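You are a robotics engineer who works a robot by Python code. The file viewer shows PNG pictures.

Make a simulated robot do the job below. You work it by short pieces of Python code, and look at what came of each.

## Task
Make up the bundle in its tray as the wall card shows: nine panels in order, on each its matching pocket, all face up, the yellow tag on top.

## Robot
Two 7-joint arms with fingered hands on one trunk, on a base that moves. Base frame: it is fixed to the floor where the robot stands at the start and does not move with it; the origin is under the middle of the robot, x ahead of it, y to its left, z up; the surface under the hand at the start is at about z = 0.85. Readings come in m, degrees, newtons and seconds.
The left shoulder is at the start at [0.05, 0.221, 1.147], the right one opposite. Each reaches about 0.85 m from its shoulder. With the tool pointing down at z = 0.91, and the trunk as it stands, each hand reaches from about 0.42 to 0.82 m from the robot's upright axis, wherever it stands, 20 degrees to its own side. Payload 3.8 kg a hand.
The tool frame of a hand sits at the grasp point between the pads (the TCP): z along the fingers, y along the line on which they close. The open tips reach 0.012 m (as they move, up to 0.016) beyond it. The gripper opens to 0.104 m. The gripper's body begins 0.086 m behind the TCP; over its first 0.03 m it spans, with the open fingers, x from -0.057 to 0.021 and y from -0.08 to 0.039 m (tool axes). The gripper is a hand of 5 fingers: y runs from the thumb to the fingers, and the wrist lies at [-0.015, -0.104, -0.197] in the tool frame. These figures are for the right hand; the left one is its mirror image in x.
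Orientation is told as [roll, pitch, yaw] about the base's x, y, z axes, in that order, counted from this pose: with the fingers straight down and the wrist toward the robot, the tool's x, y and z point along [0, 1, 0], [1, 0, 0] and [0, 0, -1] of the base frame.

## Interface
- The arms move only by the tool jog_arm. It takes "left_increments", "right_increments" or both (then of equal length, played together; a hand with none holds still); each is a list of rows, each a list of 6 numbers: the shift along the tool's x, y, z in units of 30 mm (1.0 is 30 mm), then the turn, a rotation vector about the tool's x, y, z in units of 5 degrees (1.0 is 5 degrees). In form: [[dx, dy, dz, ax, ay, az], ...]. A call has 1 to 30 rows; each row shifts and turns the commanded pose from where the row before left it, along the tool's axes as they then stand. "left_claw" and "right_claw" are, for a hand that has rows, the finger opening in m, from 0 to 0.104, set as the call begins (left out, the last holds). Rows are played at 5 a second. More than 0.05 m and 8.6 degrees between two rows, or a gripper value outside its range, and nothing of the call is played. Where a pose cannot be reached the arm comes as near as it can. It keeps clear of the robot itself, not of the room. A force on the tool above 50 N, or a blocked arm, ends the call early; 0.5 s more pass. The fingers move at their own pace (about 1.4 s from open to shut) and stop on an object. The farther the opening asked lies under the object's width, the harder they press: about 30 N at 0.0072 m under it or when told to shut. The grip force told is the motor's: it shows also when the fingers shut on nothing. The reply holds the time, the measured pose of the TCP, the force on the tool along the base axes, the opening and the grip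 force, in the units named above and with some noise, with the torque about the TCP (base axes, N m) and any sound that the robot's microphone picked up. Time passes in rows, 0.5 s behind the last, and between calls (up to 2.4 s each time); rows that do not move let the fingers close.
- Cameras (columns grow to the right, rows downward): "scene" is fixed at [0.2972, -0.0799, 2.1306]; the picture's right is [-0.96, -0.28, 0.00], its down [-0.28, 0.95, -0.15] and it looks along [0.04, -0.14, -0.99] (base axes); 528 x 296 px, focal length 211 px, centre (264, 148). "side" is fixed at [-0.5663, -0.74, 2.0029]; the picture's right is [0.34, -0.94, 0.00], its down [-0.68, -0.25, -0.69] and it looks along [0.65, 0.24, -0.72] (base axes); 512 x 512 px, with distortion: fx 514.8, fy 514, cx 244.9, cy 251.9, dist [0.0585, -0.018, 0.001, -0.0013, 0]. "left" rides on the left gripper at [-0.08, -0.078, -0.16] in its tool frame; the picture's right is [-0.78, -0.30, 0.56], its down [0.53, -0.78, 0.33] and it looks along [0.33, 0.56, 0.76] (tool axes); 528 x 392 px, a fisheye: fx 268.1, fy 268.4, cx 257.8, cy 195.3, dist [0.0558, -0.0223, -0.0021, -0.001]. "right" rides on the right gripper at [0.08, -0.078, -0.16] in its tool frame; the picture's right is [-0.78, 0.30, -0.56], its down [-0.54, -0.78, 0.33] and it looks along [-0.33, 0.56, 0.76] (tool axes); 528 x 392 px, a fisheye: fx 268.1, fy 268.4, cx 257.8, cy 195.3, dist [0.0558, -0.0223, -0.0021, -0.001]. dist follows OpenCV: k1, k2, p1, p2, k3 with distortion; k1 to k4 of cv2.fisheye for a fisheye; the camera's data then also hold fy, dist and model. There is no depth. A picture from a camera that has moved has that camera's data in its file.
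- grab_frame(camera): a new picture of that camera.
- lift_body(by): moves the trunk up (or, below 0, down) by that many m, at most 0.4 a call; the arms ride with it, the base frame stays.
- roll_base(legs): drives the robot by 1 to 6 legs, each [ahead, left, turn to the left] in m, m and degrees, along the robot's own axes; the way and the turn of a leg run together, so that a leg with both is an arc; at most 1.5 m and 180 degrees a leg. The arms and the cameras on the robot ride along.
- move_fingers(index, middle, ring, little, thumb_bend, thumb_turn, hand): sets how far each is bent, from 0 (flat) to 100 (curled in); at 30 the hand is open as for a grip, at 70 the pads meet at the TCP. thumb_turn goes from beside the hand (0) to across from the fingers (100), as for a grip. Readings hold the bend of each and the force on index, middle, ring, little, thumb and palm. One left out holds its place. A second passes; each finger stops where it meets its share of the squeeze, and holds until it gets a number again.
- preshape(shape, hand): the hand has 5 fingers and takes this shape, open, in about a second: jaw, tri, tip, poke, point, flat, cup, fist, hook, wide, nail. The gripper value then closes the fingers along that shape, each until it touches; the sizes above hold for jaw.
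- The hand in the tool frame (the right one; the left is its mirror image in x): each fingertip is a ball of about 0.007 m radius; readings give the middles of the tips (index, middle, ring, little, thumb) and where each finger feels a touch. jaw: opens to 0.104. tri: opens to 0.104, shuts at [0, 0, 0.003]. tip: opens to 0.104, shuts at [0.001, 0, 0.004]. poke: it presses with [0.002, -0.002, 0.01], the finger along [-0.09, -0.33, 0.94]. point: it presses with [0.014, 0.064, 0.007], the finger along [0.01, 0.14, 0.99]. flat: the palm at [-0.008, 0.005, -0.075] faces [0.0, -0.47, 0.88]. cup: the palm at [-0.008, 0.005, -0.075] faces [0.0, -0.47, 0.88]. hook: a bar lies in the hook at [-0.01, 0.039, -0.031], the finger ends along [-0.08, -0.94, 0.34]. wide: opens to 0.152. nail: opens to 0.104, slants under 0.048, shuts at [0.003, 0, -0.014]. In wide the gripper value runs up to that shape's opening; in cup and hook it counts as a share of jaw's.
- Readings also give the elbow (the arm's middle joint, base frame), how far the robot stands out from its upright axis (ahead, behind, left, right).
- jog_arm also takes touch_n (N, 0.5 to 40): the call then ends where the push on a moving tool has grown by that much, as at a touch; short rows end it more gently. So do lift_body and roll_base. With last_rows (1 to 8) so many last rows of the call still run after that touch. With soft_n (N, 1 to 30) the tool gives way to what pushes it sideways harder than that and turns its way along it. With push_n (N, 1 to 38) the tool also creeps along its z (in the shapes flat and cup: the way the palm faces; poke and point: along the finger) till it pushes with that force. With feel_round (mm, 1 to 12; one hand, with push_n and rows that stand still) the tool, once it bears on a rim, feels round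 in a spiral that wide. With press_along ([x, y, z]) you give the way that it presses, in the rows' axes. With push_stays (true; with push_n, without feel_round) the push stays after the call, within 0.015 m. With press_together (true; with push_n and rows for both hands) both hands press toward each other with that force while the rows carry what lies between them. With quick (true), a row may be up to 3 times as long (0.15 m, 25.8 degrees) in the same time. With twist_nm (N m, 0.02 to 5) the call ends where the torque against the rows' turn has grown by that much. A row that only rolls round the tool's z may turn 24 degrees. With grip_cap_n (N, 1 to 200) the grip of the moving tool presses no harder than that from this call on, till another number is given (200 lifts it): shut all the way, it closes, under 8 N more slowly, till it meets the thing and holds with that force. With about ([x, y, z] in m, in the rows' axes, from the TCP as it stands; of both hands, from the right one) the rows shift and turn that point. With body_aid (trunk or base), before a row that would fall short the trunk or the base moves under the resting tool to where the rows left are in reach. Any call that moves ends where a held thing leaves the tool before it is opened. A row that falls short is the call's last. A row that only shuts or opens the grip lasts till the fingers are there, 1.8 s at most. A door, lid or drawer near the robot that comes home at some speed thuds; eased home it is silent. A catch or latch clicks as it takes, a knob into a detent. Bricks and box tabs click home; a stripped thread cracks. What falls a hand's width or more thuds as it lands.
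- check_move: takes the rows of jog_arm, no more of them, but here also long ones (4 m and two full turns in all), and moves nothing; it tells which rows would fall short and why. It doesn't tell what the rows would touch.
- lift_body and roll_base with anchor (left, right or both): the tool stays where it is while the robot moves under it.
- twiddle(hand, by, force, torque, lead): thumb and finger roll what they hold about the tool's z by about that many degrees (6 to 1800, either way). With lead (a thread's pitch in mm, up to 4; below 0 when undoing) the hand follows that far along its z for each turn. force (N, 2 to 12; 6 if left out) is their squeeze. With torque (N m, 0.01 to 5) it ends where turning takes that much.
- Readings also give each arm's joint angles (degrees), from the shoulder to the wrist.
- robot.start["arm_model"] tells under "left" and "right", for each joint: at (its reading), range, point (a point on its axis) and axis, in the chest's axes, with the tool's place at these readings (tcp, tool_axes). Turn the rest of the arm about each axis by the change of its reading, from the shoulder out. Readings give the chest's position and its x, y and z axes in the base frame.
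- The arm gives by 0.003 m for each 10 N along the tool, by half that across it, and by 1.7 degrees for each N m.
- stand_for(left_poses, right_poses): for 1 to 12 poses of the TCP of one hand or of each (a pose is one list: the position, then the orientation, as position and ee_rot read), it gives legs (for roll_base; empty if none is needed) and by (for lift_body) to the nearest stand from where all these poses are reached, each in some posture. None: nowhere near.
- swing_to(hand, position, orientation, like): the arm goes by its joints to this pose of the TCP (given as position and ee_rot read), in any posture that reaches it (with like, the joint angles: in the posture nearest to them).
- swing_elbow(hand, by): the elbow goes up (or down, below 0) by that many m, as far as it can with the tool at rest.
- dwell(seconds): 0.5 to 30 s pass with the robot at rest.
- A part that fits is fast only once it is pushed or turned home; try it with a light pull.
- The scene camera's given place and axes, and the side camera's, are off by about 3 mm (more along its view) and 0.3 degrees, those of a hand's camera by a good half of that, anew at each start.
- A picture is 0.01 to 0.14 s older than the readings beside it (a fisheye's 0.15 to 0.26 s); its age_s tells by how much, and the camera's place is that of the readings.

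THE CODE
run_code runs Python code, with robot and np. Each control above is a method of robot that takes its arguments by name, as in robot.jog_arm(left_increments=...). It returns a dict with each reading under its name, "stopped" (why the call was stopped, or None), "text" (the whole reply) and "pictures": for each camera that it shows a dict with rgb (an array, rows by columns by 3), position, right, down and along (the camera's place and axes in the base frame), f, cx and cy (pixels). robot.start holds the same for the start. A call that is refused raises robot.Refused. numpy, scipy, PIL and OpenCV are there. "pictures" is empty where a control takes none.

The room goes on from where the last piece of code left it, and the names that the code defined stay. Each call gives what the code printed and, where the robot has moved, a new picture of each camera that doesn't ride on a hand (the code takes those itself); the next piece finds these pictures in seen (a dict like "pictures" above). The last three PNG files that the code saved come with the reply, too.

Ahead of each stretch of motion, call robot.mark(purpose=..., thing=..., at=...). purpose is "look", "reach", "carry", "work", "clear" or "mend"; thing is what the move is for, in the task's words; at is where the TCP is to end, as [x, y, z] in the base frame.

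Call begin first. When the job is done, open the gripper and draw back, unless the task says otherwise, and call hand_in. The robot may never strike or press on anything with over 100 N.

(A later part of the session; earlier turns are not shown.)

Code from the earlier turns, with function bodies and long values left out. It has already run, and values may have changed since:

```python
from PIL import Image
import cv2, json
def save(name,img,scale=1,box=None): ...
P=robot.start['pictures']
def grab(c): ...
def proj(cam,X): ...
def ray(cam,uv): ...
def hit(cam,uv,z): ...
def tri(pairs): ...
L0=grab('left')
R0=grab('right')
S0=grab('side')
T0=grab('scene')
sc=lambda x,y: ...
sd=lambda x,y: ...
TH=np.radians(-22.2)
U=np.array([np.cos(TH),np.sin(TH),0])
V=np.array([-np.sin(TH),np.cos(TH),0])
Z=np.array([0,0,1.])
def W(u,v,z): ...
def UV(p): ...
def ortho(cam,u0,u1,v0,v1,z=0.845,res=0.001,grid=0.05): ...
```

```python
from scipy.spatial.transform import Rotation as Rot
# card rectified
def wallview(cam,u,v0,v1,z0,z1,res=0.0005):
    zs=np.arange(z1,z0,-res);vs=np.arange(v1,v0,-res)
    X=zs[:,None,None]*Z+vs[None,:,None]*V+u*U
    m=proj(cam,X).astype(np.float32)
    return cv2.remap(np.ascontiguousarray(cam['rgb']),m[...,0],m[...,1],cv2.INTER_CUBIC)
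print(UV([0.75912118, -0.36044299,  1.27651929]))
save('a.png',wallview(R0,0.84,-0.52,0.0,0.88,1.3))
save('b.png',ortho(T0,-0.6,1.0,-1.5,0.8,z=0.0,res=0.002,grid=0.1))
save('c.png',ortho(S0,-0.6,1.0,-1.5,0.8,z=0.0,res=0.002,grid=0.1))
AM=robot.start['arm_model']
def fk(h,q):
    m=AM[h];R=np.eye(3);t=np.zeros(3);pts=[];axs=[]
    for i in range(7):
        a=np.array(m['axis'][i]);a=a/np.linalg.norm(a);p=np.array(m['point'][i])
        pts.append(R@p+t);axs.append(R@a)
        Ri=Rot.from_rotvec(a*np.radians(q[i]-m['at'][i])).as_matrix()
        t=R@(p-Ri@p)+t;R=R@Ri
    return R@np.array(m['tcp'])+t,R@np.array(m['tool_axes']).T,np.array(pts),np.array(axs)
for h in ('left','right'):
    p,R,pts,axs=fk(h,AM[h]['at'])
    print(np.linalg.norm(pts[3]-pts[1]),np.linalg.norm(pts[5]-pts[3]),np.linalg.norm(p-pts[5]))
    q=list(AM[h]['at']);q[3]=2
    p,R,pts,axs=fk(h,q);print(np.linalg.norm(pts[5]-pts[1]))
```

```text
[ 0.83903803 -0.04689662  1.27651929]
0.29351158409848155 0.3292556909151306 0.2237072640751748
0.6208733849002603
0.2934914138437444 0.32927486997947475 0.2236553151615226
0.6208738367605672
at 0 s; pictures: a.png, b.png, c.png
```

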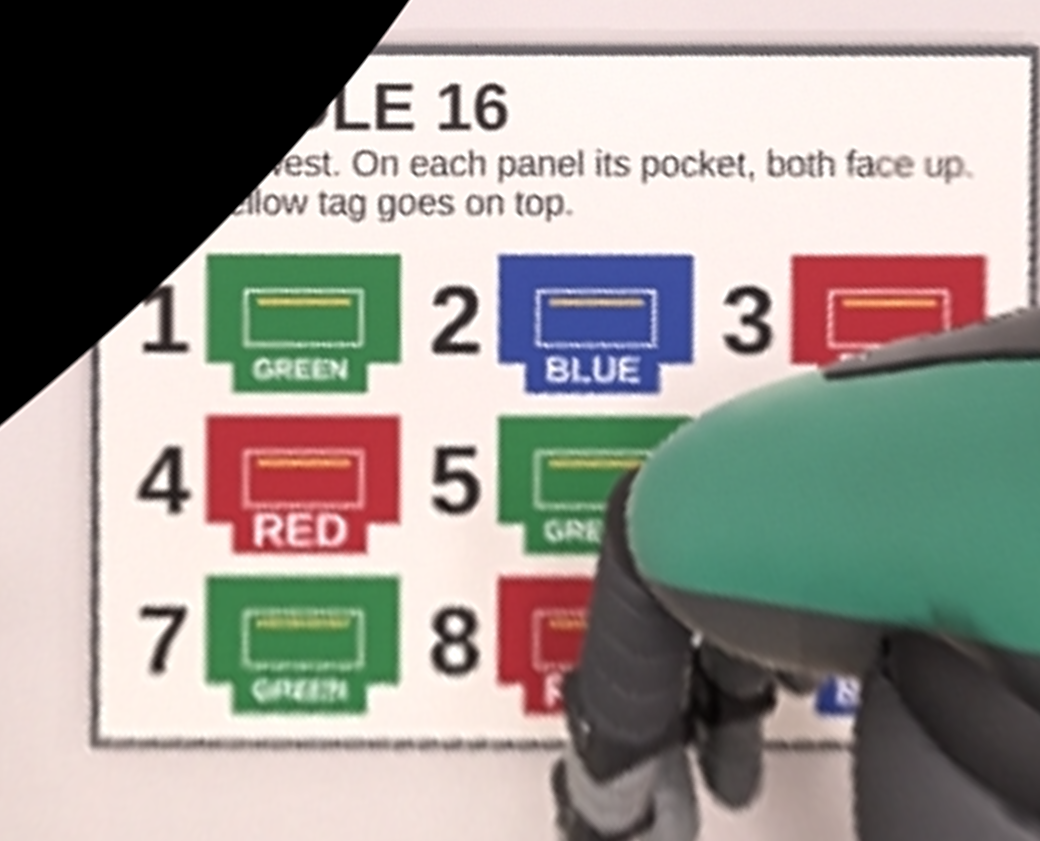

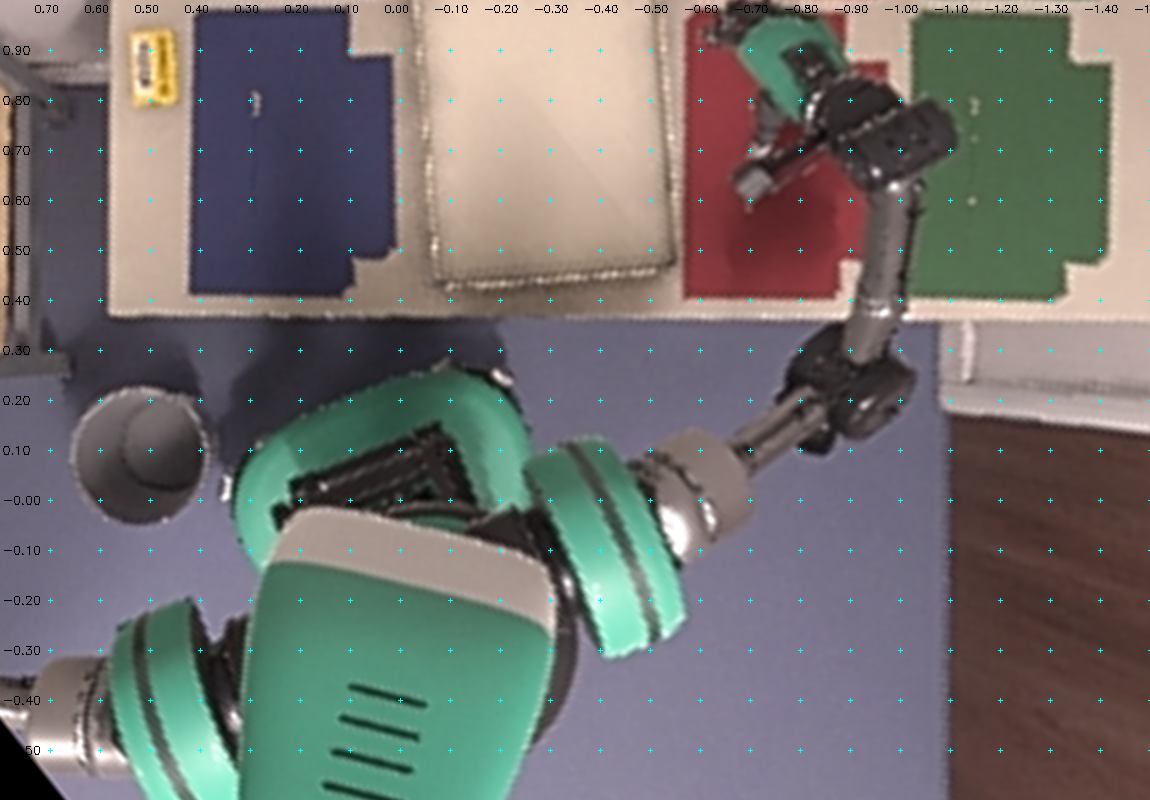

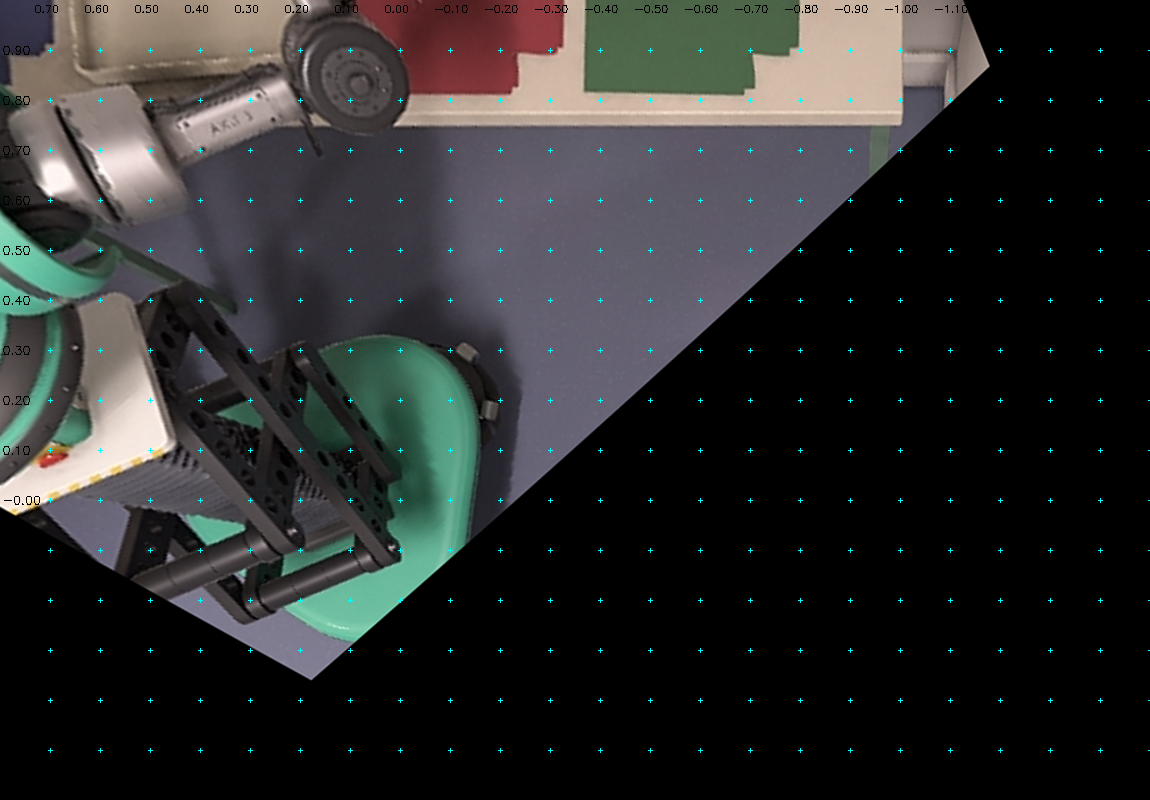

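```python
from scipy.optimize import least_squares
R00=np.array([[0,1,0],[1,0,0],[0,0,-1.]]).T
def Rtool(yaw,tilt=0,roll=0):
    # yaw in table frame; tilt>0: fingers lean ahead (along hand's heading)
    return Rot.from_euler('z',np.radians(yaw)+TH).as_matrix()@Rot.from_euler('y',-np.radians(tilt)).as_matrix()@Rot.from_euler('x',np.radians(roll)).as_matrix()@R00
def chest(u,v,hd,lift):
    Rz=Rot.from_euler('z',np.radians(hd)+TH).as_matrix()
    A=np.array([[0.99,0,-0.141],[0,1,0],[0.141,0,0.99]]).T
    return W(u,v,0)+Rz@np.array([0.0125,0,1.152+lift]),Rz@A
def rodr(a,t):
    K=np.array([[0,-a[2],a[1]],[a[2],0,-a[0]],[-a[1],a[0],0]])
    return np.eye(3)+np.sin(t)*K+(1-np.cos(t))*K@K
AX={h:np.array(AM[h]['axis'])/np.linalg.norm(AM[h]['axis'],axis=1)[:,None] for h in AM}
PT={h:np.array(AM[h]['point']) for h in AM}
def fk(h,q):
    m=AM[h];R=np.eye(3);t=np.zeros(3);pts=[];axs=[]
    for i in range(7):
        a=AX[h][i];p=PT[h][i]
        pts.append(R@p+t);axs.append(R@a)
        Ri=rodr(a,np.radians(q[i]-m['at'][i]))
        t=R@(p-Ri@p)+t;R=R@Ri
    return R@np.array(m['tcp'])+t,R@np.array(m['tool_axes']).T,np.array(pts),np.array(axs)
def ik(h,p,R,ch,q0=None,it=60):
    c,A=ch;pt=A.T@(p-c);Rt=A.T@R
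    rg=np.array(AM[h]['range']);lo=rg[:,0]+3;hi=rg[:,1]-3;lo[3]=15
    q=np.array(q0 if q0 is not None else [45,55,-10,80,70,-70,20],float)
    for k in range(it):
        pp,RR,pts,axs=fk(h,q)
        e=np.r_[pt-pp,0.2*Rot.from_matrix(Rt@RR.T).as_rotvec()]
        if np.linalg.norm(e)<3e-4:break
        J=np.vstack([np.cross(axs,pp-pts).T,0.2*axs.T])
        dq=J.T@np.linalg.solve(J@J.T+1e-4*np.eye(6),e)
        b=((q<=lo)&(dq<0))|((q>=hi)&(dq>0))
        if b.any():
            J[:,b]=0;dq=J.T@np.linalg.solve(J@J.T+1e-4*np.eye(6),e)
        dq=np.degrees(dq);dq*=min(1,20/np.abs(dq).max())
        q=np.clip(q+dq,lo,hi)
    return q,np.linalg.norm(e),A@pts[3]+c
poses={'right':[('gP',.68,-.715,.85,0,0),('gK',.77,-.72,.85,0,0),('gK20',.77,-.72,.85,-20,0),('rP',.68,-.44,.85,0,0),('rK',.77,-.45,.85,0,0),('gUp',.55,-.715,1.2,0,30),('tUp',.5,-.15,1.2,4,30),('tP',.73,-.13,.86,4,0),('tK',.59,-.15,.86,94,0)],
'left':[('bP',.68,.15,.85,0,0),('bK',.77,.145,.85,0,0),('bK-45',.77,.145,.85,-45,0),('bUp',.55,.15,1.2,0,30),('tUp',.5,-.15,1.2,4,30),('tP',.73,-.13,.86,4,0),('tK94',.59,-.15,.86,94,0),('tK49',.59,-.15,.86,49,0),('tag',.645,.315,.85,-90,0),('tag0',.645,.315,.85,0,0)]}
for st in [(0.08,-0.24,0,0),(0.12,-0.24,0,0),(0.12,-0.24,0,0.1),(0.12,-0.24,0,-0.08)]:
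    print(st)
    for h in poses:
        for n,u,v,z,y,t in poses[h]:
            q,e,el=ik(h,W(u,v,z),Rtool(y,t),chest(*st))
            print('  ',h,n,np.round(q),round(e,3),np.round(UV(el),2))
```

```text
(0.08, -0.24, 0, 0)
   right gP [ 41.  55. -20.  75.  59. -61.  -2.] 0.0 [ 0.25 -0.7   1.02]
   right gK [ 69.  38. -29.  36.  54. -57. -18.] 0.0 [ 0.35 -0.63  1.05]
   right gK20 [ 65.  39. -33.  46.  40. -59.  14.] 0.0 [ 0.34 -0.63  1.04]
   right rP [ 48.  38. -40.  97.  32. -75.  37.] 0.0 [ 0.3  -0.63  0.98]
   right rK [ 61.  28. -43.  70.  34. -67.  26.] 0.0 [ 0.36 -0.58  1.  ]
   right gUp [ 15.  67.  44. 113.  72. -78.   6.] 0.0 [ 0.16 -0.74  1.05]
   right tUp [ 116.   10.  -72.  117.   47. -110.   87.] 0.0 [ 0.41 -0.49  1.25]
   right tP [ 73. -10. -59.  48.  21. -71.  48.] 0.0 [ 0.39 -0.38  1.04]
   right tK [ 63.   8. -53.  74.  73. -78. -45.] 0.0 [ 0.38 -0.48  0.99]
   left bP [ 40.  53. -24.  87.  50. -64.  13.] 0.0 [0.25 0.21 1.  ]
   left bK [ 61.  38. -34.  58.  48. -61.   2.] 0.0 [0.34 0.15 1.02]
   left bK-45 [ 81.  27. -30.  15.  71. -70. -71.] 0.008 [0.39 0.1  1.09]
   left bUp [ 16.  71.  38. 125.  68. -77.  23.] 0.0 [0.17 0.26 1.07]
   left tUp [ 112.   43.  -62.  138.   54. -111.   81.] 0.0 [0.35 0.16 1.21]
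   left tP [ 61.  22. -49.  81.  25. -78.  44.] 0.0 [0.37 0.07 0.99]
   left tK94 [  98.   13. -105.   79.   80. -110.  159.] 0.0 [0.42 0.02 1.14]
   left tK49 [  76.   27.  -81.  102.   38. -111.  115.] 0.0 [0.39 0.09 1.05]
   left tag [  79.   44.  -30.   15.   71.  -98. -123.] 0.048 [0.35 0.17 1.1 ]
   left tag0 [ 36.  60. -12.  68.  68. -60. -15.] 0.0 [0.23 0.23 1.03]
(0.12, -0.24, 0, 0)
   right gP [ 28.  62. -13.  86.  62. -60.   3.] 0.0 [ 0.25 -0.72  1.02]
   right gK [ 56.  47. -26.  57.  56. -61. -10.] 0.0 [ 0.34 -0.66  1.02]
   right gK20 [ 54.  47. -29.  64.  41. -63.  21.] 0.0 [ 0.34 -0.67  1.02]
   right rP [ 42.  43. -38. 107.  31. -77.  40.] 0.0 [ 0.32 -0.65  0.97]
   right rK [ 55.  33. -42.  83.  34. -71.  31.] 0.0 [ 0.37 -0.61  0.99]
   right gUp [ 10.  63.  54. 118.  74. -84.   5.] 0.0 [ 0.19 -0.73  1.04]
   right tUp [ 125.   10.  -74.  121.   57. -111.   96.] 0.0 [ 0.43 -0.48  1.29]
   right tP [ 67.  -5. -60.  64.  19. -78.  52.] 0.0 [ 0.43 -0.41  1.01]
   right tK [ 59.  12. -54.  86.  71. -78. -38.] 0.0 [ 0.41 -0.5   0.98]
   left bP [ 29.  59. -18.  97.  52. -63.  17.] 0.0 [0.25 0.23 1.01]
   left bK [ 52.  45. -30.  73.  49. -63.   8.] 0.0 [0.34 0.18 1.01]
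   left bK-45 [ 65.  37. -27.  44.  74. -75. -59.] 0.0 [0.39 0.15 1.04]
   left bUp [ 11.  66.  48. 131.  71. -84.  21.] 0.0 [0.2  0.26 1.05]
   left tUp [ 125.   44.  -69.  141.   67. -110.   90.] 0.006 [0.37 0.17 1.26]
   left tP [ 56.  26. -48.  92.  24. -82.  48.] 0.0 [0.39 0.09 0.98]
   left tK94 [  99.   17. -106.   90.   83. -110.  166.] 0.0 [0.46 0.04 1.14]
   left tK49 [  83.   30.  -90.  111.   45. -111.  125.] 0.0 [0.43 0.1  1.08]
   left tag [  78.   46.  -30.   15.   73. -103. -124.] 0.028 [0.38 0.18 1.1 ]
   left tag0 [ 18.  67.  -3.  79.  73. -57. -11.] 0.0 [0.22 0.25 1.04]
(0.12, -0.24, 0, 0.1)
   right gP [ 25.  54. -16.  76.  58. -49.  -3.] 0.0 [ 0.25 -0.69  1.09]
   right gK [ 53.  39. -26.  43.  57. -49. -18.] 0.0 [ 0.36 -0.64  1.1 ]
   right gK20 [ 50.  40. -29.  52.  38. -50.  18.] 0.0 [ 0.35 -0.64  1.09]
   right rP [ 33.  38. -39.  99.  22. -65.  39.] 0.0 [ 0.3  -0.63  1.04]
   right rK [ 48.  29. -41.  74.  27. -59.  29.] 0.0 [ 0.36 -0.58  1.06]
   right gUp [ -7.  49.  58. 126.  70. -73.  -1.] 0.0 [ 0.14 -0.7   1.08]
   right tUp [ 118.    9.  -86.  129.   47. -110.  107.] 0.0 [ 0.45 -0.48  1.35]
   right tP [ 59.  -8. -60.  53.  11. -66.  53.] 0.0 [ 0.4  -0.39  1.08]
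   right tK [ 51.  10. -56.  77.  67. -70. -48.] 0.0 [ 0.38 -0.49  1.05]
   left bP [ 24.  53. -21.  88.  46. -52.  15.] 0.0 [0.25 0.21 1.08]
   left bK [ 46.  39. -29.  62.  45. -52.   3.] 0.0 [0.34 0.15 1.08]
   left bK-45 [ 69.  28. -27.  16.  75. -65. -77.] 0.0 [0.42 0.1  1.14]
   left bUp [ -9.  50.  53. 139.  62. -73.  15.] 0.0 [0.14 0.22 1.08]
   left tUp [ 137.   37.  -97.  141.   67. -101.  106.] 0.043 [0.37 0.13 1.4 ]
   left tP [ 47.  23. -48.  84.  16. -70.  47.] 0.0 [0.36 0.07 1.04]
   left tK94 [  80.   15.  -99.   81.   64. -110.  163.] 0.0 [0.45 0.03 1.15]
   left tK49 [  37.   18.  -55.  102.   -4. -111.   95.] 0.0 [0.32 0.05 1.  ]
   left tag [  67.   44.  -27.   15.   75.  -92. -129.] 0.042 [0.37 0.17 1.15]
   left tag0 [ 20.  58.  -8.  69.  70. -48. -19.] 0.0 [0.23 0.23 1.1 ]
(0.12, -0.24, 0, -0.08)
   right gP [ 36.  66. -12.  89.  65. -69.   4.] 0.0 [ 0.26 -0.72  0.97]
   right gK [ 63.  49. -27.  61.  57. -70.  -7.] 0.0 [ 0.35 -0.67  0.97]
   right gK20 [ 62.  50. -30.  67.  43. -72.  20.] 0.0 [ 0.35 -0.67  0.97]
   right rP [ 52.  44. -37. 110.  39. -87.  41.] 0.0 [ 0.34 -0.65  0.92]
   right rK [ 63.  35. -41.  86.  39. -80.  31.] 0.0 [ 0.39 -0.61  0.94]
   right gUp [ 26.  77.  43. 108.  80. -86.   9.] 0.0 [ 0.21 -0.75  1.03]
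   right tUp [ 132.   10.  -68.  110.   63. -110.   87.] 0.0 [ 0.41 -0.48  1.24]
   right tP [ 76.  -5. -59.  67.  25. -86.  52.] 0.0 [ 0.44 -0.41  0.97]
   right tK [ 67.  12. -52.  88.  76. -84. -32.] 0.0 [ 0.43 -0.5   0.93]
   left bP [ 38.  62. -17. 100.  57. -73.  18.] 0.0 [0.27 0.24 0.96]
   left bK [ 60.  48. -31.  76.  51. -72.   9.] 0.0 [0.35 0.19 0.96]
   left bK-45 [ 71.  40. -28.  48.  74. -82. -52.] 0.0 [0.39 0.16 0.98]
   left bUp [ 28.  81.  37. 120.  80. -84.  24.] 0.0 [0.2  0.27 1.05]
   left tUp [ 131.   42.  -62.  130.   72. -112.   81.] 0.0 [0.36 0.16 1.2 ]
   left tP [ 65.  27. -48.  95.  31. -90.  47.] 0.0 [0.41 0.09 0.93]
   left tK94 [ 113.   17. -108.   92.   95. -112.  165.] 0.0 [0.45 0.04 1.13]
   left tK49 [ 104.   30.  -97.  113.   65. -108.  128.] 0.0 [0.44 0.1  1.09]
   left tag [  87.   47.  -33.   15.   71. -110. -120.] 0.023 [0.38 0.18 1.05]
   left tag0 [ 24.  72.  -1.  82.  75. -65.  -8.] 0.0 [0.22 0.26 0.99]
at 0 s; pictures: none, as the robot has not moved
```

```python
def Rt2(yaw,tilt=0,hd=0):
    # yaw about vertical first, then tilt about the panel's cross axis, then heading hd of the panel
    return Rot.from_euler('z',np.radians(hd)+TH).as_matrix()@Rot.from_euler('y',-np.radians(tilt)).as_matrix()@Rot.from_euler('z',np.radians(yaw)).as_matrix()@R00
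def two(u,vc,z,tilt,hd=0,yw=35,hs=0.068):
    d=np.array([-np.sin(np.radians(hd)),np.cos(np.radians(hd))])*hs
    return {'left':(W(u+d[0],vc+d[1],z),Rt2(-yw,tilt,hd)),'right':(W(u-d[0],vc-d[1],z),Rt2(yw,tilt,hd))}
def show(name,st,P):
    s=name
    for h,(p,R) in P.items():
        q,e,el=ik(h,p,R,chest(*st))
        s+='  %s %s e=%.3f el=%s'%(h[0],np.round(q).astype(int),e,np.round(UV(el),2))
    print(s)
for u0,lf in [(0.06,0.0),(0.08,0.04)]:
    print(u0,lf)
    show('G pick',(u0,-0.52,0,lf),two(.68,-.695,.85,0))
    show('G up',(u0,-0.52,0,lf),two(.52,-.66,1.19,25))
    for sv in(-0.25,-0.03):
        show('T up',(u0,sv,0,lf),two(.44,-.14,1.17,25,4))
        show('T lay',(u0,sv,0,lf),two(.725,-.115,.86,0,4))
    show('R pick',(u0,-0.25,0,lf),two(.68,-.425,.85,0))
    show('B pick',(u0,-0.03,0,lf),two(.68,.17,.85,0))
    show('gK',(u0,-0.25,0,lf),{'right':(W(.77,-.72,.85),Rtool(0))})
    show('tK',(u0,-0.25,0,lf),{'right':(W(.59,-.15,.86),Rtool(94))})
    show('bK',(u0,-0.03,0,lf),{'left':(W(.77,.145,.85),Rtool(-45))})
    show('tK',(u0,-0.03,0,lf),{'left':(W(.59,-.15,.86),Rtool(49))})
ims=[ortho(c,0.33,0.85,-0.36,0.06,z=0.868,res=0.0008) for c in (S0,T0,R0)]
save('a.png',np.hstack(ims))
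```

```text
0.06 0.0
G pick  l [ 67   0 -57  62  38 -64  15] e=0.000 el=[ 0.37 -0.32  1.01]  r [ 51  40 -32  81  62 -68 -17] e=0.000 el=[ 0.29 -0.92  0.99]
G up  l [  93   13  -52  114   43 -100   38] e=0.000 el=[ 0.4  -0.26  1.14]  r [ 69  64 -18 129  77 -83  13] e=0.000 el=[ 0.24 -1.    1.11]
T up  l [ 26 107  26 141 100 -58  28] e=0.018 el=[0.11 0.25 1.25]  r [  91   19  -49  132   50 -106   45] e=0.000 el=[ 0.4  -0.54  1.13]
T lay  l [ 59  32 -38  72  56 -67 -12] e=0.000 el=[0.33 0.11 1.  ]  r [ 73  -1 -53  47  47 -60  -2] e=0.000 el=[ 0.38 -0.44  1.04]
T up  l [  97   16  -54  131   49 -112   54] e=0.000 el=[0.4  0.25 1.16]  r [ 36 104  12 141 103 -52  16] e=0.007 el=[ 0.1  -0.53  1.23]
T lay  l [ 68   8 -52  63  42 -64   9] e=0.000 el=[0.37 0.21 1.01]  r [ 63  25 -41  66  59 -67 -19] e=0.000 el=[ 0.35 -0.36  1.01]
R pick  l [ 67   0 -57  62  38 -64  15] e=0.000 el=[ 0.37 -0.05  1.01]  r [ 51  40 -32  81  62 -68 -17] e=0.000 el=[ 0.29 -0.65  0.99]
B pick  l [ 50  41 -30  79  64 -68 -21] e=0.000 el=[0.28 0.37 0.99]  r [ 69  -4 -58  56  37 -62  16] e=0.000 el=[ 0.37 -0.2   1.02]
gK  r [ 78  31 -31  19  54 -53 -25] e=0.000 el=[ 0.36 -0.61  1.08]
tK  r [ 66   5 -54  66  74 -77 -48] e=0.000 el=[ 0.37 -0.47  1.01]
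bK  l [ 73  17 -39  39  65 -65 -41] e=0.000 el=[0.38 0.26 1.05]
tK  l [  75  -18  -74   54   24 -109  109] e=0.000 el=[0.36 0.07 1.05]
0.08 0.04
G pick  l [ 62   2 -58  65  34 -62  17] e=0.000 el=[ 0.38 -0.32  1.03]  r [ 44  41 -31  84  61 -64 -18] e=0.000 el=[ 0.29 -0.92  1.01]
G up  l [  88   14  -54  122   39 -102   42] e=0.000 el=[ 0.42 -0.25  1.15]  r [ 55  77 -11 137  80 -71  16] e=0.000 el=[ 0.2  -1.02  1.16]
T up  l [ -6  98  55 141  98 -67  26] e=0.046 el=[0.16 0.26 1.25]  r [  86   20  -53  139   44 -107   48] e=0.000 el=[ 0.41 -0.55  1.14]
T lay  l [ 52  33 -37  76  55 -63 -11] e=0.000 el=[0.33 0.12 1.02]  r [ 67   1 -54  53  44 -58   1] e=0.000 el=[ 0.39 -0.45  1.05]
T up  l [  95   18  -60  138   47 -112   61] e=0.000 el=[0.42 0.26 1.19]  r [ 31  96  14 141 102 -59  13] e=0.034 el=[ 0.14 -0.54  1.23]
T lay  l [ 62  10 -53  67  39 -62  11] e=0.000 el=[0.38 0.22 1.03]  r [ 57  27 -40  70  57 -63 -18] e=0.000 el=[ 0.35 -0.37  1.03]
R pick  l [ 62   2 -58  65  34 -62  17] e=0.000 el=[ 0.38 -0.05  1.03]  r [ 44  41 -31  84  61 -64 -18] e=0.000 el=[ 0.29 -0.65  1.01]
B pick  l [ 43  43 -29  83  63 -64 -21] e=0.000 el=[0.28 0.38 1.02]  r [ 63  -3 -59  60  33 -60  18] e=0.000 el=[ 0.38 -0.21  1.03]
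gK  r [ 67  35 -29  33  55 -53 -20] e=0.000 el=[ 0.36 -0.63  1.08]
tK  r [ 61   6 -55  70  71 -74 -48] e=0.000 el=[ 0.37 -0.48  1.02]
bK  l [ 65  20 -39  47  64 -62 -39] e=0.000 el=[0.38 0.27 1.05]
tK  l [  60  -20  -62   57    1 -110  103] e=0.000 el=[0.35 0.07 1.03]
at 0 s; pictures: a.png
```

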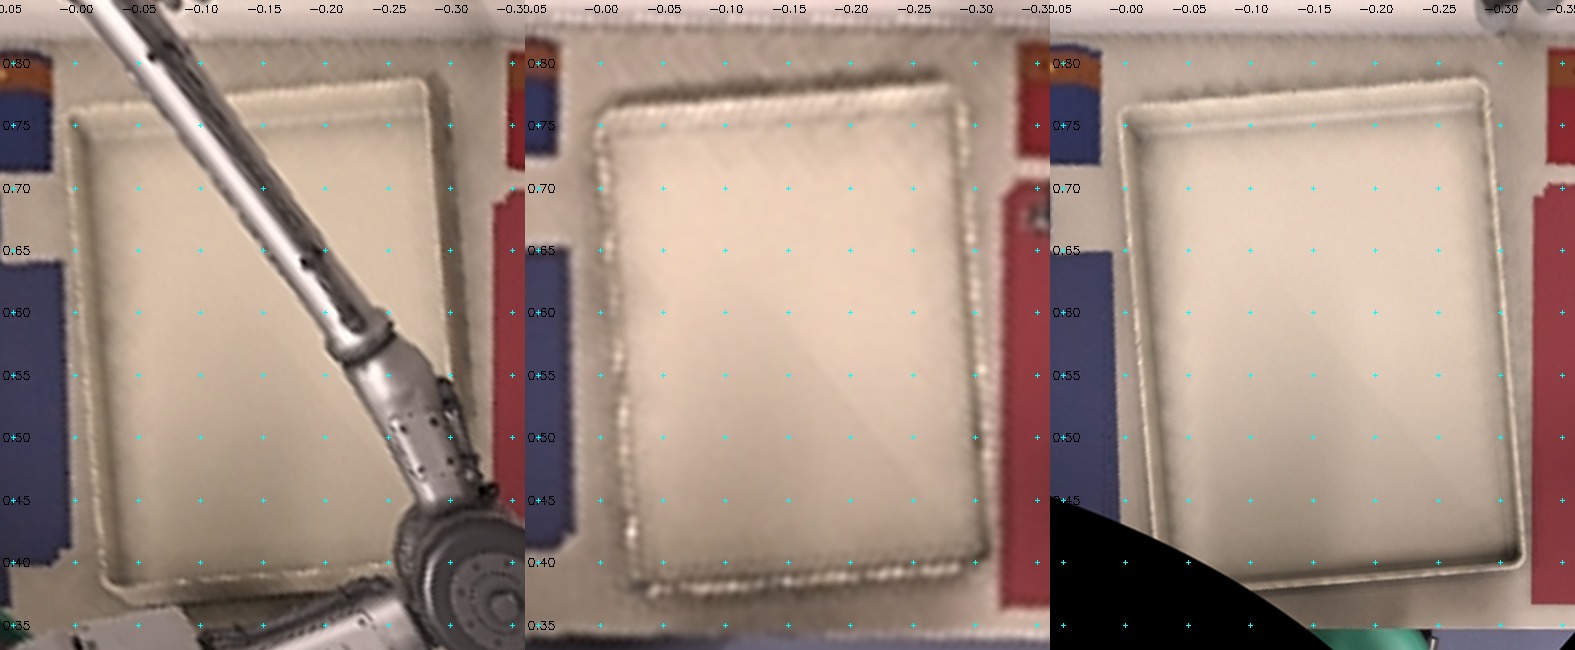

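```python
import time
def margin(st,P):
    # crude comfort margin (deg) of a set of poses from a stand
    out=[]
    for h,(p,R) in P.items():
        q,e,el=ik(h,p,R,chest(*st),it=30)
        rg=np.array(AM[h]['range'])
        m=min((q-rg[:,0]-np.array([0,0,0,20,0,0,0])).min(),(rg[:,1]-q).min())
        out.append(m if e<1e-3 else -e*1000)
    return min(out)
def sets(vc): return [two(.405,vc,.85,0,0,30,.07),two(.5,vc,1.0,20,0,30,.07),two(.66,vc,1.19,50,0,30,.07)]
TS=[two(.745,-.12,1.19,50,4,30,.07),two(.6,-.13,1.02,25,4,30,.07),two(.44,-.142,.86,0,4,30,.07)]
t0=time.time()
for lf in (0.0,0.08):
  for u0 in (-0.04,0.0,0.04):
    print('lift',lf,'u0',u0)
    for nm,S,sts in (('tray',TS,[(-.14,0),(-.28,0),(-.28,15),(0.0,0),(0.0,-10)]),('red',sets(-.425),[(-.28,0),(-.28,-15),(-.14,-25)]),('green',sets(-.695),[(-.28,-35),(-.4,-25),(-.45,-10)]),('blue',sets(.17),[(0.0,0),(0.0,15),(-.14,25)])):
        print('  ',nm,[(s,[int(margin((u0,s[0],s[1],lf),P)) for P in S]) for s in sts])
print(time.time()-t0)
```

```text
lift 0.0 u0 -0.04
   tray [((-0.14, 0), [38, 40, 23]), ((-0.28, 0), [18, 33, 21]), ((-0.28, 15), [25, 41, 25]), ((0.0, 0), [24, 34, 25]), ((0.0, -10), [26, 37, 27])]
   red [((-0.28, 0), [16, 20, 31]), ((-0.28, -15), [19, 22, 44]), ((-0.14, -25), [23, 20, 28])]
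   green [((-0.28, -35), [24, 21, -44]), ((-0.4, -25), [23, 20, 26]), ((-0.45, -10), [27, 27, 28])]
   blue [((0.0, 0), [18, 21, 27]), ((0.0, 15), [23, 25, 46]), ((-0.14, 25), [23, 21, 23])]
lift 0.0 u0 0.0
   tray [((-0.14, 0), [43, 30, 15]), ((-0.28, 0), [25, 29, 12]), ((-0.28, 15), [39, 32, 18]), ((0.0, 0), [29, 33, 17]), ((0.0, -10), [42, 31, 21])]
   red [((-0.28, 0), [9, 12, 34]), ((-0.28, -15), [13, 15, 37]), ((-0.14, -25), [18, 15, 36])]
   green [((-0.28, -35), [20, 16, -18]), ((-0.4, -25), [19, 15, 37]), ((-0.45, -10), [23, 22, 31])]
   blue [((0.0, 0), [10, 13, 30]), ((0.0, 15), [17, 19, 41]), ((-0.14, 25), [19, 15, 37])]
lift 0.0 u0 0.04
   tray [((-0.14, 0), [47, 21, 7]), ((-0.28, 0), [29, 20, 5]), ((-0.28, 15), [45, 24, 12]), ((0.0, 0), [33, 24, 9]), ((0.0, -10), [46, 26, 15])]
   red [((-0.28, 0), [-5, 3, 28]), ((-0.28, -15), [8, 9, 29]), ((-0.14, -25), [14, 9, 30])]
   green [((-0.28, -35), [16, 11, 8]), ((-0.4, -25), [14, 9, 30]), ((-0.45, -10), [15, 16, 32])]
   blue [((0.0, 0), [3, 5, 29]), ((0.0, 15), [12, 13, 33]), ((-0.14, 25), [15, 10, 30])]
lift 0.08 u0 -0.04
   tray [((-0.14, 0), [40, 41, 29]), ((-0.28, 0), [20, 33, 27]), ((-0.28, 15), [30, 42, 31]), ((0.0, 0), [25, 34, 32]), ((0.0, -10), [31, 43, 34])]
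   red [((-0.28, 0), [24, 22, 32]), ((-0.28, -15), [26, 23, 43]), ((-0.14, -25), [33, 28, 32])]
   green [((-0.28, -35), [27, 25, -38]), ((-0.4, -25), [33, 28, 31]), ((-0.45, -10), [33, 33, 29])]
   blue [((0.0, 0), [25, 23, 28]), ((0.0, 15), [30, 27, 46]), ((-0.14, 25), [33, 28, 28])]
lift 0.08 u0 0.0
   tray [((-0.14, 0), [45, 31, 21]), ((-0.28, 0), [26, 30, 19]), ((-0.28, 15), [41, 33, 25]), ((0.0, 0), [30, 34, 24]), ((0.0, -10), [44, 35, 28])]
   red [((-0.28, 0), [16, 13, 34]), ((-0.28, -15), [21, 17, 34]), ((-0.14, -25), [29, 22, 40])]
   green [((-0.28, -35), [30, 23, -12]), ((-0.4, -25), [29, 22, 40]), ((-0.45, -10), [30, 28, 32])]
   blue [((0.0, 0), [17, 14, 31]), ((0.0, 15), [24, 20, 37]), ((-0.14, 25), [29, 23, 40])]
lift 0.08 u0 0.04
   tray [((-0.14, 0), [44, 22, 14]), ((-0.28, 0), [30, 21, 12]), ((-0.28, 15), [46, 26, 19]), ((0.0, 0), [34, 25, 16]), ((0.0, -10), [46, 27, 22])]
   red [((-0.28, 0), [9, 5, 25]), ((-0.28, -15), [16, 10, 26]), ((-0.14, -25), [25, 17, 33])]
   green [((-0.28, -35), [26, 17, 16]), ((-0.4, -25), [25, 17, 33]), ((-0.45, -10), [23, 20, 33])]
   blue [((0.0, 0), [11, 7, 26]), ((0.0, 15), [19, 14, 30]), ((-0.14, 25), [26, 17, 34])]
2.219032049179077
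at 0 s; pictures: none, as the robot has not moved
```

```python
from scipy.interpolate import PchipInterpolator, CubicSpline
ST=robot.start
def upd(r):
    global ST
    ST=r
    if r.get('stopped'): print('STOPPED:',r['stopped'])
    return r
def pose(h,r=None):
    r=r or ST
    return np.array(r[h+'_position']),Rot.from_euler('xyz',r[h+'_ee_rot'],degrees=True).as_matrix()@R00
def base():
    x,y,hd=ST['robot x, y, heading'];p=UV([x,y,0]);return p[0],p[1],hd-np.degrees(TH)
def info(hs=('left','right')):
    print('t',ST['t'],'base',np.round(base(),3),'chest',ST['chest position'],ST['chest axes'][0])
    for h in hs:
        p,R=pose(h);e=Rot.from_matrix(Rot.from_euler('z',-TH).as_matrix()@R@R00.T).as_euler('xyz',degrees=True)
        print(h,'uvz',np.round(UV(p),4),'rot',np.round(e,1),'F',ST[h+'_contact_force'],'w',ST[h+'_gripper_width'],'g',ST[h+'_grasp_force'],'ff',ST[h+'_finger forces'],'q',np.round(ST[h+'_joint angles']).astype(int),'el',np.round(UV(ST[h+'_elbow']),2))
def mkrows(wp,step=0.04,ang=7.0,ease=True,start=None,nmin=1):
    # wp: {hand:[(p,R),...]} equal counts; smooth path from the present pose through them
    hs=list(wp);n=len(wp[hs[0]])
    Ps={};Vs={};R0s={}
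    for h in hs:
        p0,R0=(start[h] if start else pose(h));R0s[h]=R0
        Ps[h]=np.array([p0]+[w[0] for w in wp[h]])
        Vs[h]=np.array([np.zeros(3)]+[Rot.from_matrix(w[1]@R0.T).as_rotvec() for w in wp[h]])
    seg=np.max([np.maximum(np.linalg.norm(np.diff(Ps[h],axis=0),axis=1)/step,np.degrees(np.linalg.norm(np.diff(Vs[h],axis=0),axis=1))/ang) for h in hs],axis=0)+1e-3
    T=np.r_[0,np.cumsum(seg)];tt=np.linspace(0,T[-1],400)
    fp={h:PchipInterpolator(T,Ps[h]) for h in hs};fv={h:PchipInterpolator(T,Vs[h]) for h in hs}
    d=np.max([np.maximum(np.linalg.norm(np.diff(fp[h](tt),axis=0),axis=1)/step,np.degrees(np.linalg.norm(np.diff(fv[h](tt),axis=0),axis=1))/ang) for h in hs],axis=0)+1e-7
    S=np.r_[0,np.cumsum(d)];L=S[-1]
    N=max(nmin,int(np.ceil(L)))
    while True:
        w=np.ones(N)
        if ease and N>=3:
            k=np.arange(N);w=np.minimum(1,np.minimum(k+1,N-k)*0.38)
        if w.sum()>=L or N>60:break
        N+=1
    s=np.r_[0,np.cumsum(w)]/w.sum()*L;ts=np.interp(s,S,tt)
    out={}
    for h in hs:
        P=fp[h](ts);Rs=[Rot.from_rotvec(v).as_matrix()@R0s[h] for v in fv[h](ts)]
        out[h+'_increments']=[[float(x) for x in np.r_[Rs[i].T@(P[i+1]-P[i])/0.03,np.degrees(Rot.from_matrix(Rs[i].T@Rs[i+1]).as_rotvec())/5]] for i in range(N)]
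    return out
def go(wp,step=0.04,ang=7.0,ease=True,nmin=1,**kw):
    rows=mkrows(wp,step,ang,ease,nmin=nmin)
    return upd(robot.jog_arm(**rows,**kw))
def chk(wp,step=0.04,ang=7.0):
    r=robot.check_move(**mkrows(wp,step,ang));print(r['text']);return r
def leg(u,v,hd):
    u0,v0,h0=base();th=np.radians(hd-h0);c,s=np.cos(np.radians(h0)),np.sin(np.radians(h0))
    d=np.array([[c,s],[-s,c]])@np.array([u-u0,v-v0])
    if abs(th)>1e-4: d=np.linalg.solve(np.array([[np.sin(th),-(1-np.cos(th))],[1-np.cos(th),np.sin(th)]])/th,d)
    return [float(d[0]),float(d[1]),float(hd-h0)]
def fromstand(st,p,R):
    # where a pose meant for stand st lies while the robot is still at its present stand
    u0,v0,h0=base();Q=Rot.from_euler('z',np.radians(h0-st[2])).as_matrix()
    return W(u0,v0,0)+Q@(p-W(st[0],st[1],0)),Q@R
def L3(p): return [round(float(x),3) for x in p]
SG=(0.01,-0.42,-15)
H=two(.408,-.692,.95,0,0,30,.0675)
robot.mark(purpose='reach',thing='green panel',at=L3((H['left'][0]+H['right'][0])/2))
t0=time.time()
upd(robot.lift_body(by=0.06));info()
wp={h:[fromstand(SG,*H[h])] for h in H}
r=chk(wp)
print(time.time()-t0)
```

```text
t 1.3 base [-2.00e-03  1.00e-03  2.21e+01] chest [-0.0068, -0.0001, 1.2144] [0.9969, 0.0, -0.0782]
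left uvz [0.3483 0.5103 1.1296] rot [-0.1  0.  22.2] F [-0.7, -0.2, 0.2] w 0.1036 g 0.1 ff [0.0, 0.0, 0.0, 0.1, 0.0, 0.1] q [ 54  59 -19 107  60 -95  24] el [-0.02  0.5   1.13]
right uvz [ 0.5447 -0.2993  1.1938] rot [ 0.   0.  22.3] F [0.5, -0.5, 0.2] w 0.1036 g 0.1 ff [0.0, 0.0, 0.0, 0.0, 0.0, 0.0] q [  25   67   31  107   72 -108    5] el [ 0.27 -0.42  1.12]
every row is in reach
left fingertips at the last pose, as now bent (base frame): [[0.491, -0.115, 0.947], [0.496, -0.099, 0.946], [0.502, -0.083, 0.95], [0.503, -0.067, 0.969], [0.379, -0.079, 0.948]]
right fingertips at the last pose, as now bent (base frame): [[0.508, -0.178, 0.947], [0.521, -0.189, 0.946], [0.533, -0.201, 0.95], [0.542, -0.213, 0.969], [0.429, -0.265, 0.948]]
3.01835560798645
at 1 s; pictures: scene, side
```

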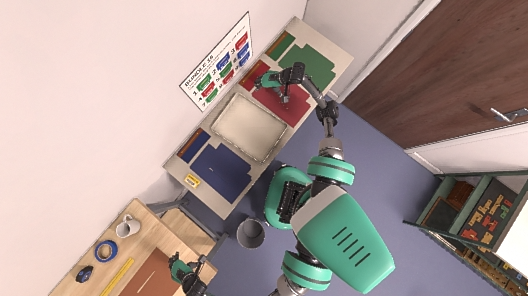

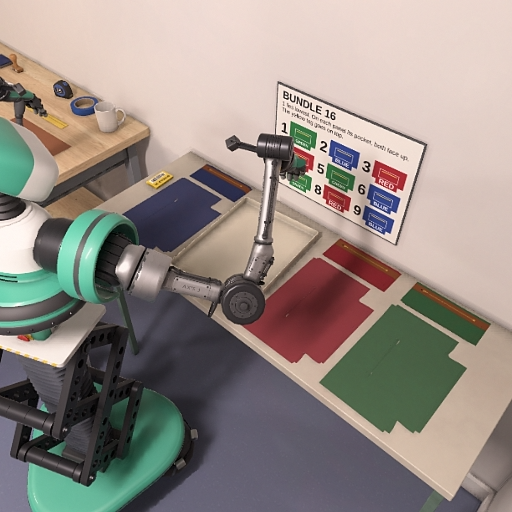

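```python
t0=time.time()
go(wp,left_claw=0.04,right_claw=0.04);info()
print(ST['left_fingertips'],ST['right_fingertips'],ST['stands out'])
print(ST['text'][-300:])
if not ST['stopped']:
    lg=leg(*SG);print(lg)
    upd(robot.roll_base(legs=[lg]));info()
L1=grab('left');R1=grab('right')
save('a.png',np.hstack([L1['rgb'],R1['rgb']]),1.7)
save('b.png',np.hstack([ortho(c,0.32,0.6,-0.87,-0.55,z=0.846,res=0.0004,grid=0.02) for c in (L1,R1)]))
print(time.time()-t0)
```

```text
t 4.6 base [-2.00e-03  1.00e-03  2.21e+01] chest [-0.0064, -0.0004, 1.2144] [0.9969, 0.0, -0.0785]
left uvz [0.44   0.0776 0.9496] rot [0.3 0.2 7. ] F [0.6, -0.3, 0.7] w 0.0382 g 0.0 ff [0.1, 0.0, 0.0, 0.0, 0.0, 0.0] q [ 54  10 -65 107  20 -95  56] el [0.15 0.33 1.03]
right uvz [ 0.5206 -0.0268  0.9483] rot [ 0.  -0.2 66.9] F [-0.7, -0.6, -0.5] w 0.0383 g 0.2 ff [0.1, 0.1, 0.0, 0.1, 0.1, 0.1] q [ 24  48 -13 114  65 -78 -15] el [ 0.28 -0.35  1.03]
[[-0.0066, 0.0267, 0.0035], [0.0104, 0.0271, 0.0042], [0.0268, 0.0272, -0.0003], [0.0421, 0.0296, -0.0121], [-0.0004, -0.0276, 0.0026]] [[0.0063, 0.0269, 0.0037], [-0.0107, 0.0268, 0.0042], [-0.027, 0.0279, 0.0004], [-0.042, 0.0296, -0.0127], [0.0, -0.0277, 0.0026]] [0.541, 0.316, 0.311, 0.512]
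urn about the tool's z of: [90.0, -170.0]
trunk travel left (down, up): [-0.285, 0.171]
robot x, y, heading: [-0.0014, 0.0017, -0.1]
stands out: [0.541, 0.316, 0.311, 0.512]
chest position: [-0.0064, -0.0004, 1.2144]
chest axes: [[0.9969, 0.0, -0.0785], [0.0, 1.0, 0.0002], [0.0785, -0.0002, 0.9969]]
[-0.014405628340670015, -0.42842167842301226, -37.099999999999994]
t 8.1 base [ 1.00e-02 -4.19e-01 -1.48e+01] chest [-0.1533, -0.3898, 1.213] [0.7952, -0.6013, -0.0784]
left uvz [ 0.4096 -0.6243  0.9493] rot [  0.4   0.1 -30.1] F [-0.3, 0.1, -0.2] w 0.0382 g 0.0 ff [0.1, 0.0, 0.1, 0.1, 0.1, 0.0] q [ 54  10 -65 107  20 -95  56] el [ 0.33 -0.25  1.03]
right uvz [ 0.4098 -0.7558  0.9495] rot [ 0.  -0.2 29.9] F [-0.2, -1.1, 0.5] w 0.0383 g 0.0 ff [0.0, 0.0, 0.0, 0.0, 0.1, 0.0] q [ 24  48 -13 114  66 -78 -15] el [ 0.02 -0.87  1.03]
19.871270179748535
at 8 s; pictures: scene, side, a.png, b.png
```

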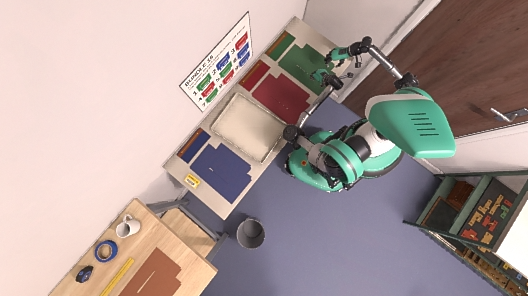

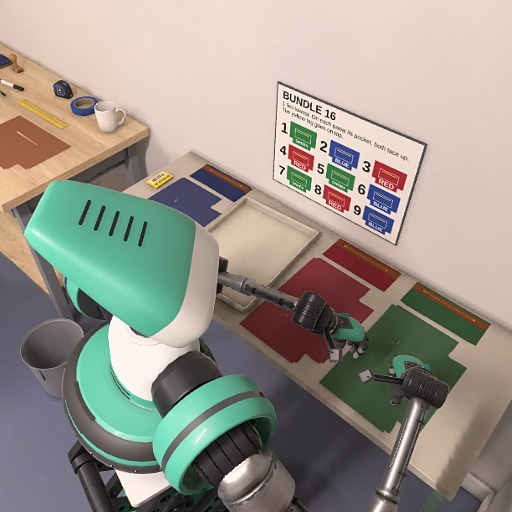

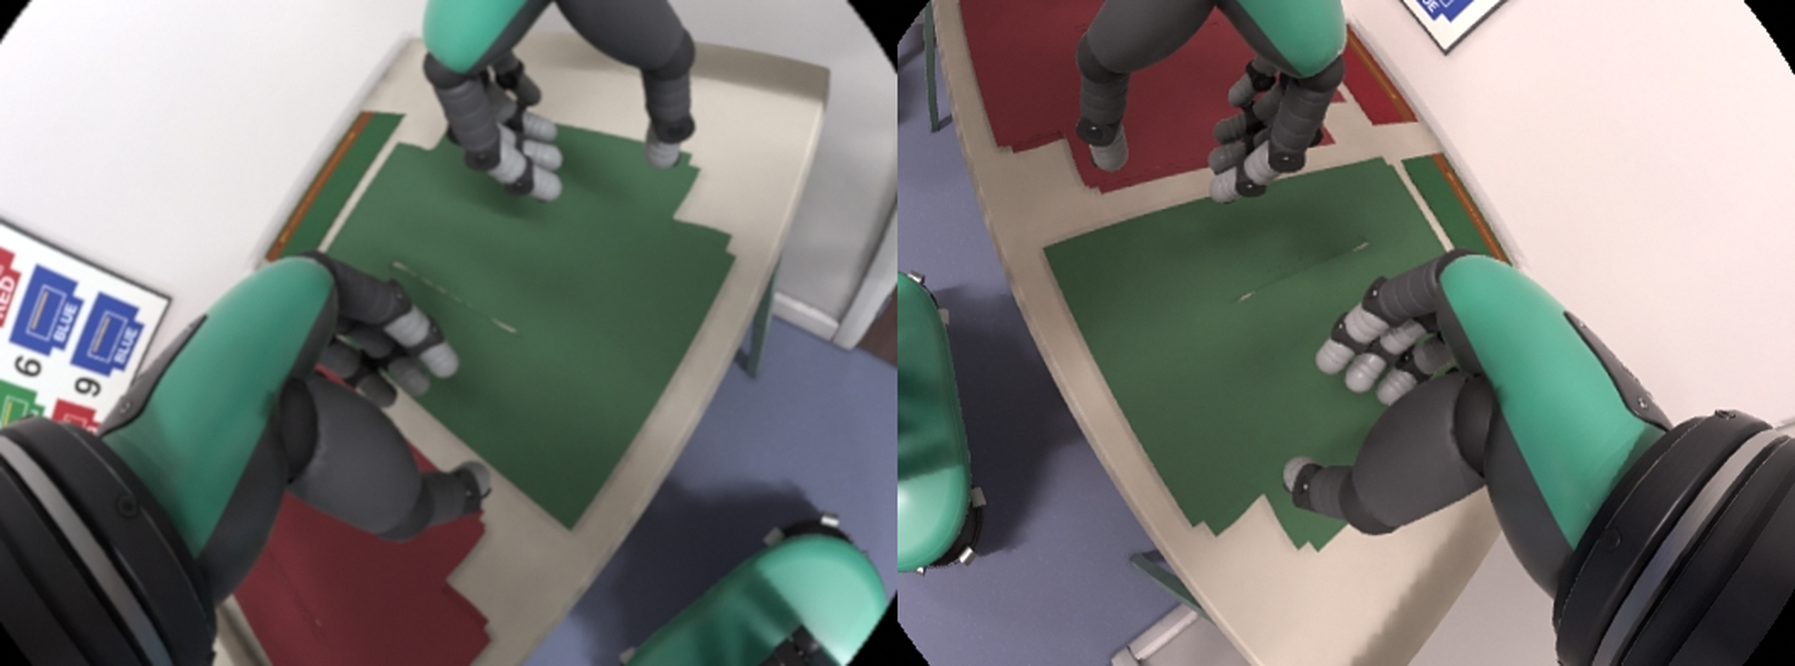

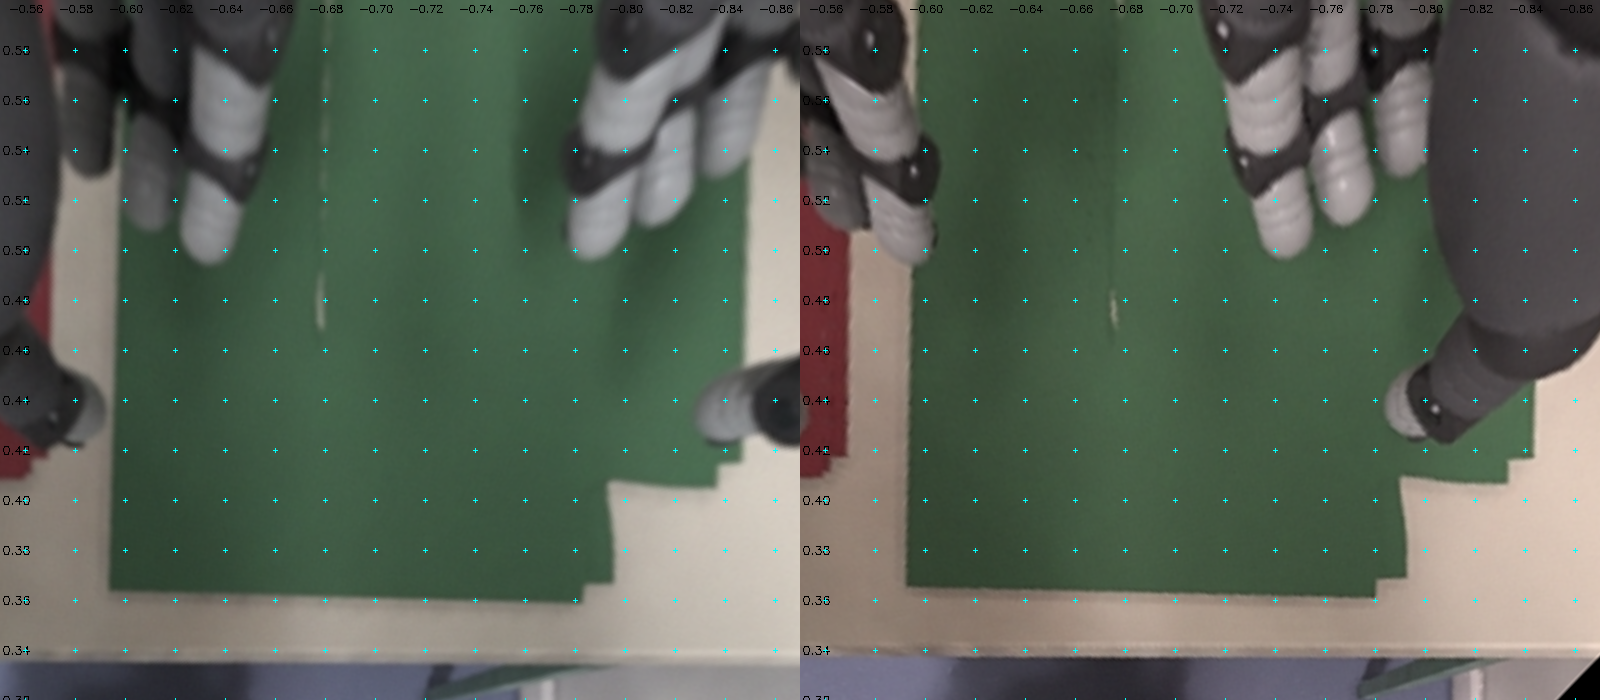

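```python
print(ST['text'])
def avg(c,n=6):
    fs=[grab(c) for _ in range(n)];o=dict(fs[0]);o['rgb']=np.mean([f['rgb'].astype(np.float32) for f in fs],0)
    for k in('position','right','down','along'):o[k]=np.mean([f[k] for f in fs],0)
    return o
def enh(im,s=12,g=8):
    a=np.asarray(im,np.float32).mean(2);b=cv2.GaussianBlur(a,(0,0),s)
    return np.repeat(np.clip(128+g*(a-b),0,255)[...,None],3,2).astype(np.uint8)
t0=time.time()
La=avg('left',4);Ra=avg('right',4);print(time.time()-t0)
save('a.png',np.hstack([enh(ortho(c,0.32,0.6,-0.87,-0.55,z=0.846,res=0.0004,grid=0),6,14) for c in (La,Ra)]))
```

```text
t: 8.1
left_position: [0.1433, -0.7328, 0.9493]
left_ee_rot: [0.4, 0.1, -52.3]
left_contact_force: [-0.3, 0.1, -0.2]
left_wrist_torque: [0.01, 0.01, 0.0]
left_gripper_width: 0.0382
left_grasp_force: 0.0
left_shape: jaw
left_bend: [54.0, 55.0, 55.0, 55.0, 55.0, 100.0]
left_finger forces: [0.1, 0.0, 0.1, 0.1, 0.1, 0.0]
left_fingertips: [[-0.0066, 0.0267, 0.0035], [0.0104, 0.0271, 0.0042], [0.0268, 0.0272, -0.0003], [0.0421, 0.0296, -0.0121], [-0.0004, -0.0276, 0.0026]]
left_joint angles: [53.9, 9.9, -64.6, 107.2, 20.2, -95.4, 56.1]
left_elbow: [0.2056, -0.3579, 1.0329]
right_position: [0.0939, -0.8546, 0.9495]
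right_ee_rot: [0.0, -0.2, 7.7]
right_contact_force: [-0.2, -1.1, 0.5]
right_wrist_torque: [-0.01, 0.0, 0.01]
right_gripper_width: 0.0383
right_grasp_force: 0.0
right_shape: jaw
right_bend: [54.0, 55.0, 54.0, 54.0, 55.0, 100.0]
right_finger forces: [0.0, 0.0, 0.0, 0.0, 0.1, 0.0]
right_fingertips: [[0.0063, 0.0269, 0.0037], [-0.0107, 0.0268, 0.0042], [-0.027, 0.0279, 0.0004], [-0.042, 0.0296, -0.0127], [0.0, -0.0277, 0.0026]]
right_joint angles: [23.7, 47.8, -13.3, 113.8, 65.5, -77.9, -15.0]
right_elbow: [-0.3105, -0.8126, 1.03]
trunk travel left (down, up): [-0.285, 0.171]
robot x, y, heading: [-0.1489, -0.3915, -37.0]
stands out: [0.541, 0.367, 0.321, 0.513]
chest position: [-0.1533, -0.3898, 1.213]
chest axes: [[0.7952, -0.6013, -0.0784], [0.6032, 0.7976, 0.001], [0.0619, -0.0481, 0.9969]]
9.93906545639038
at 8 s; pictures: a.png
```

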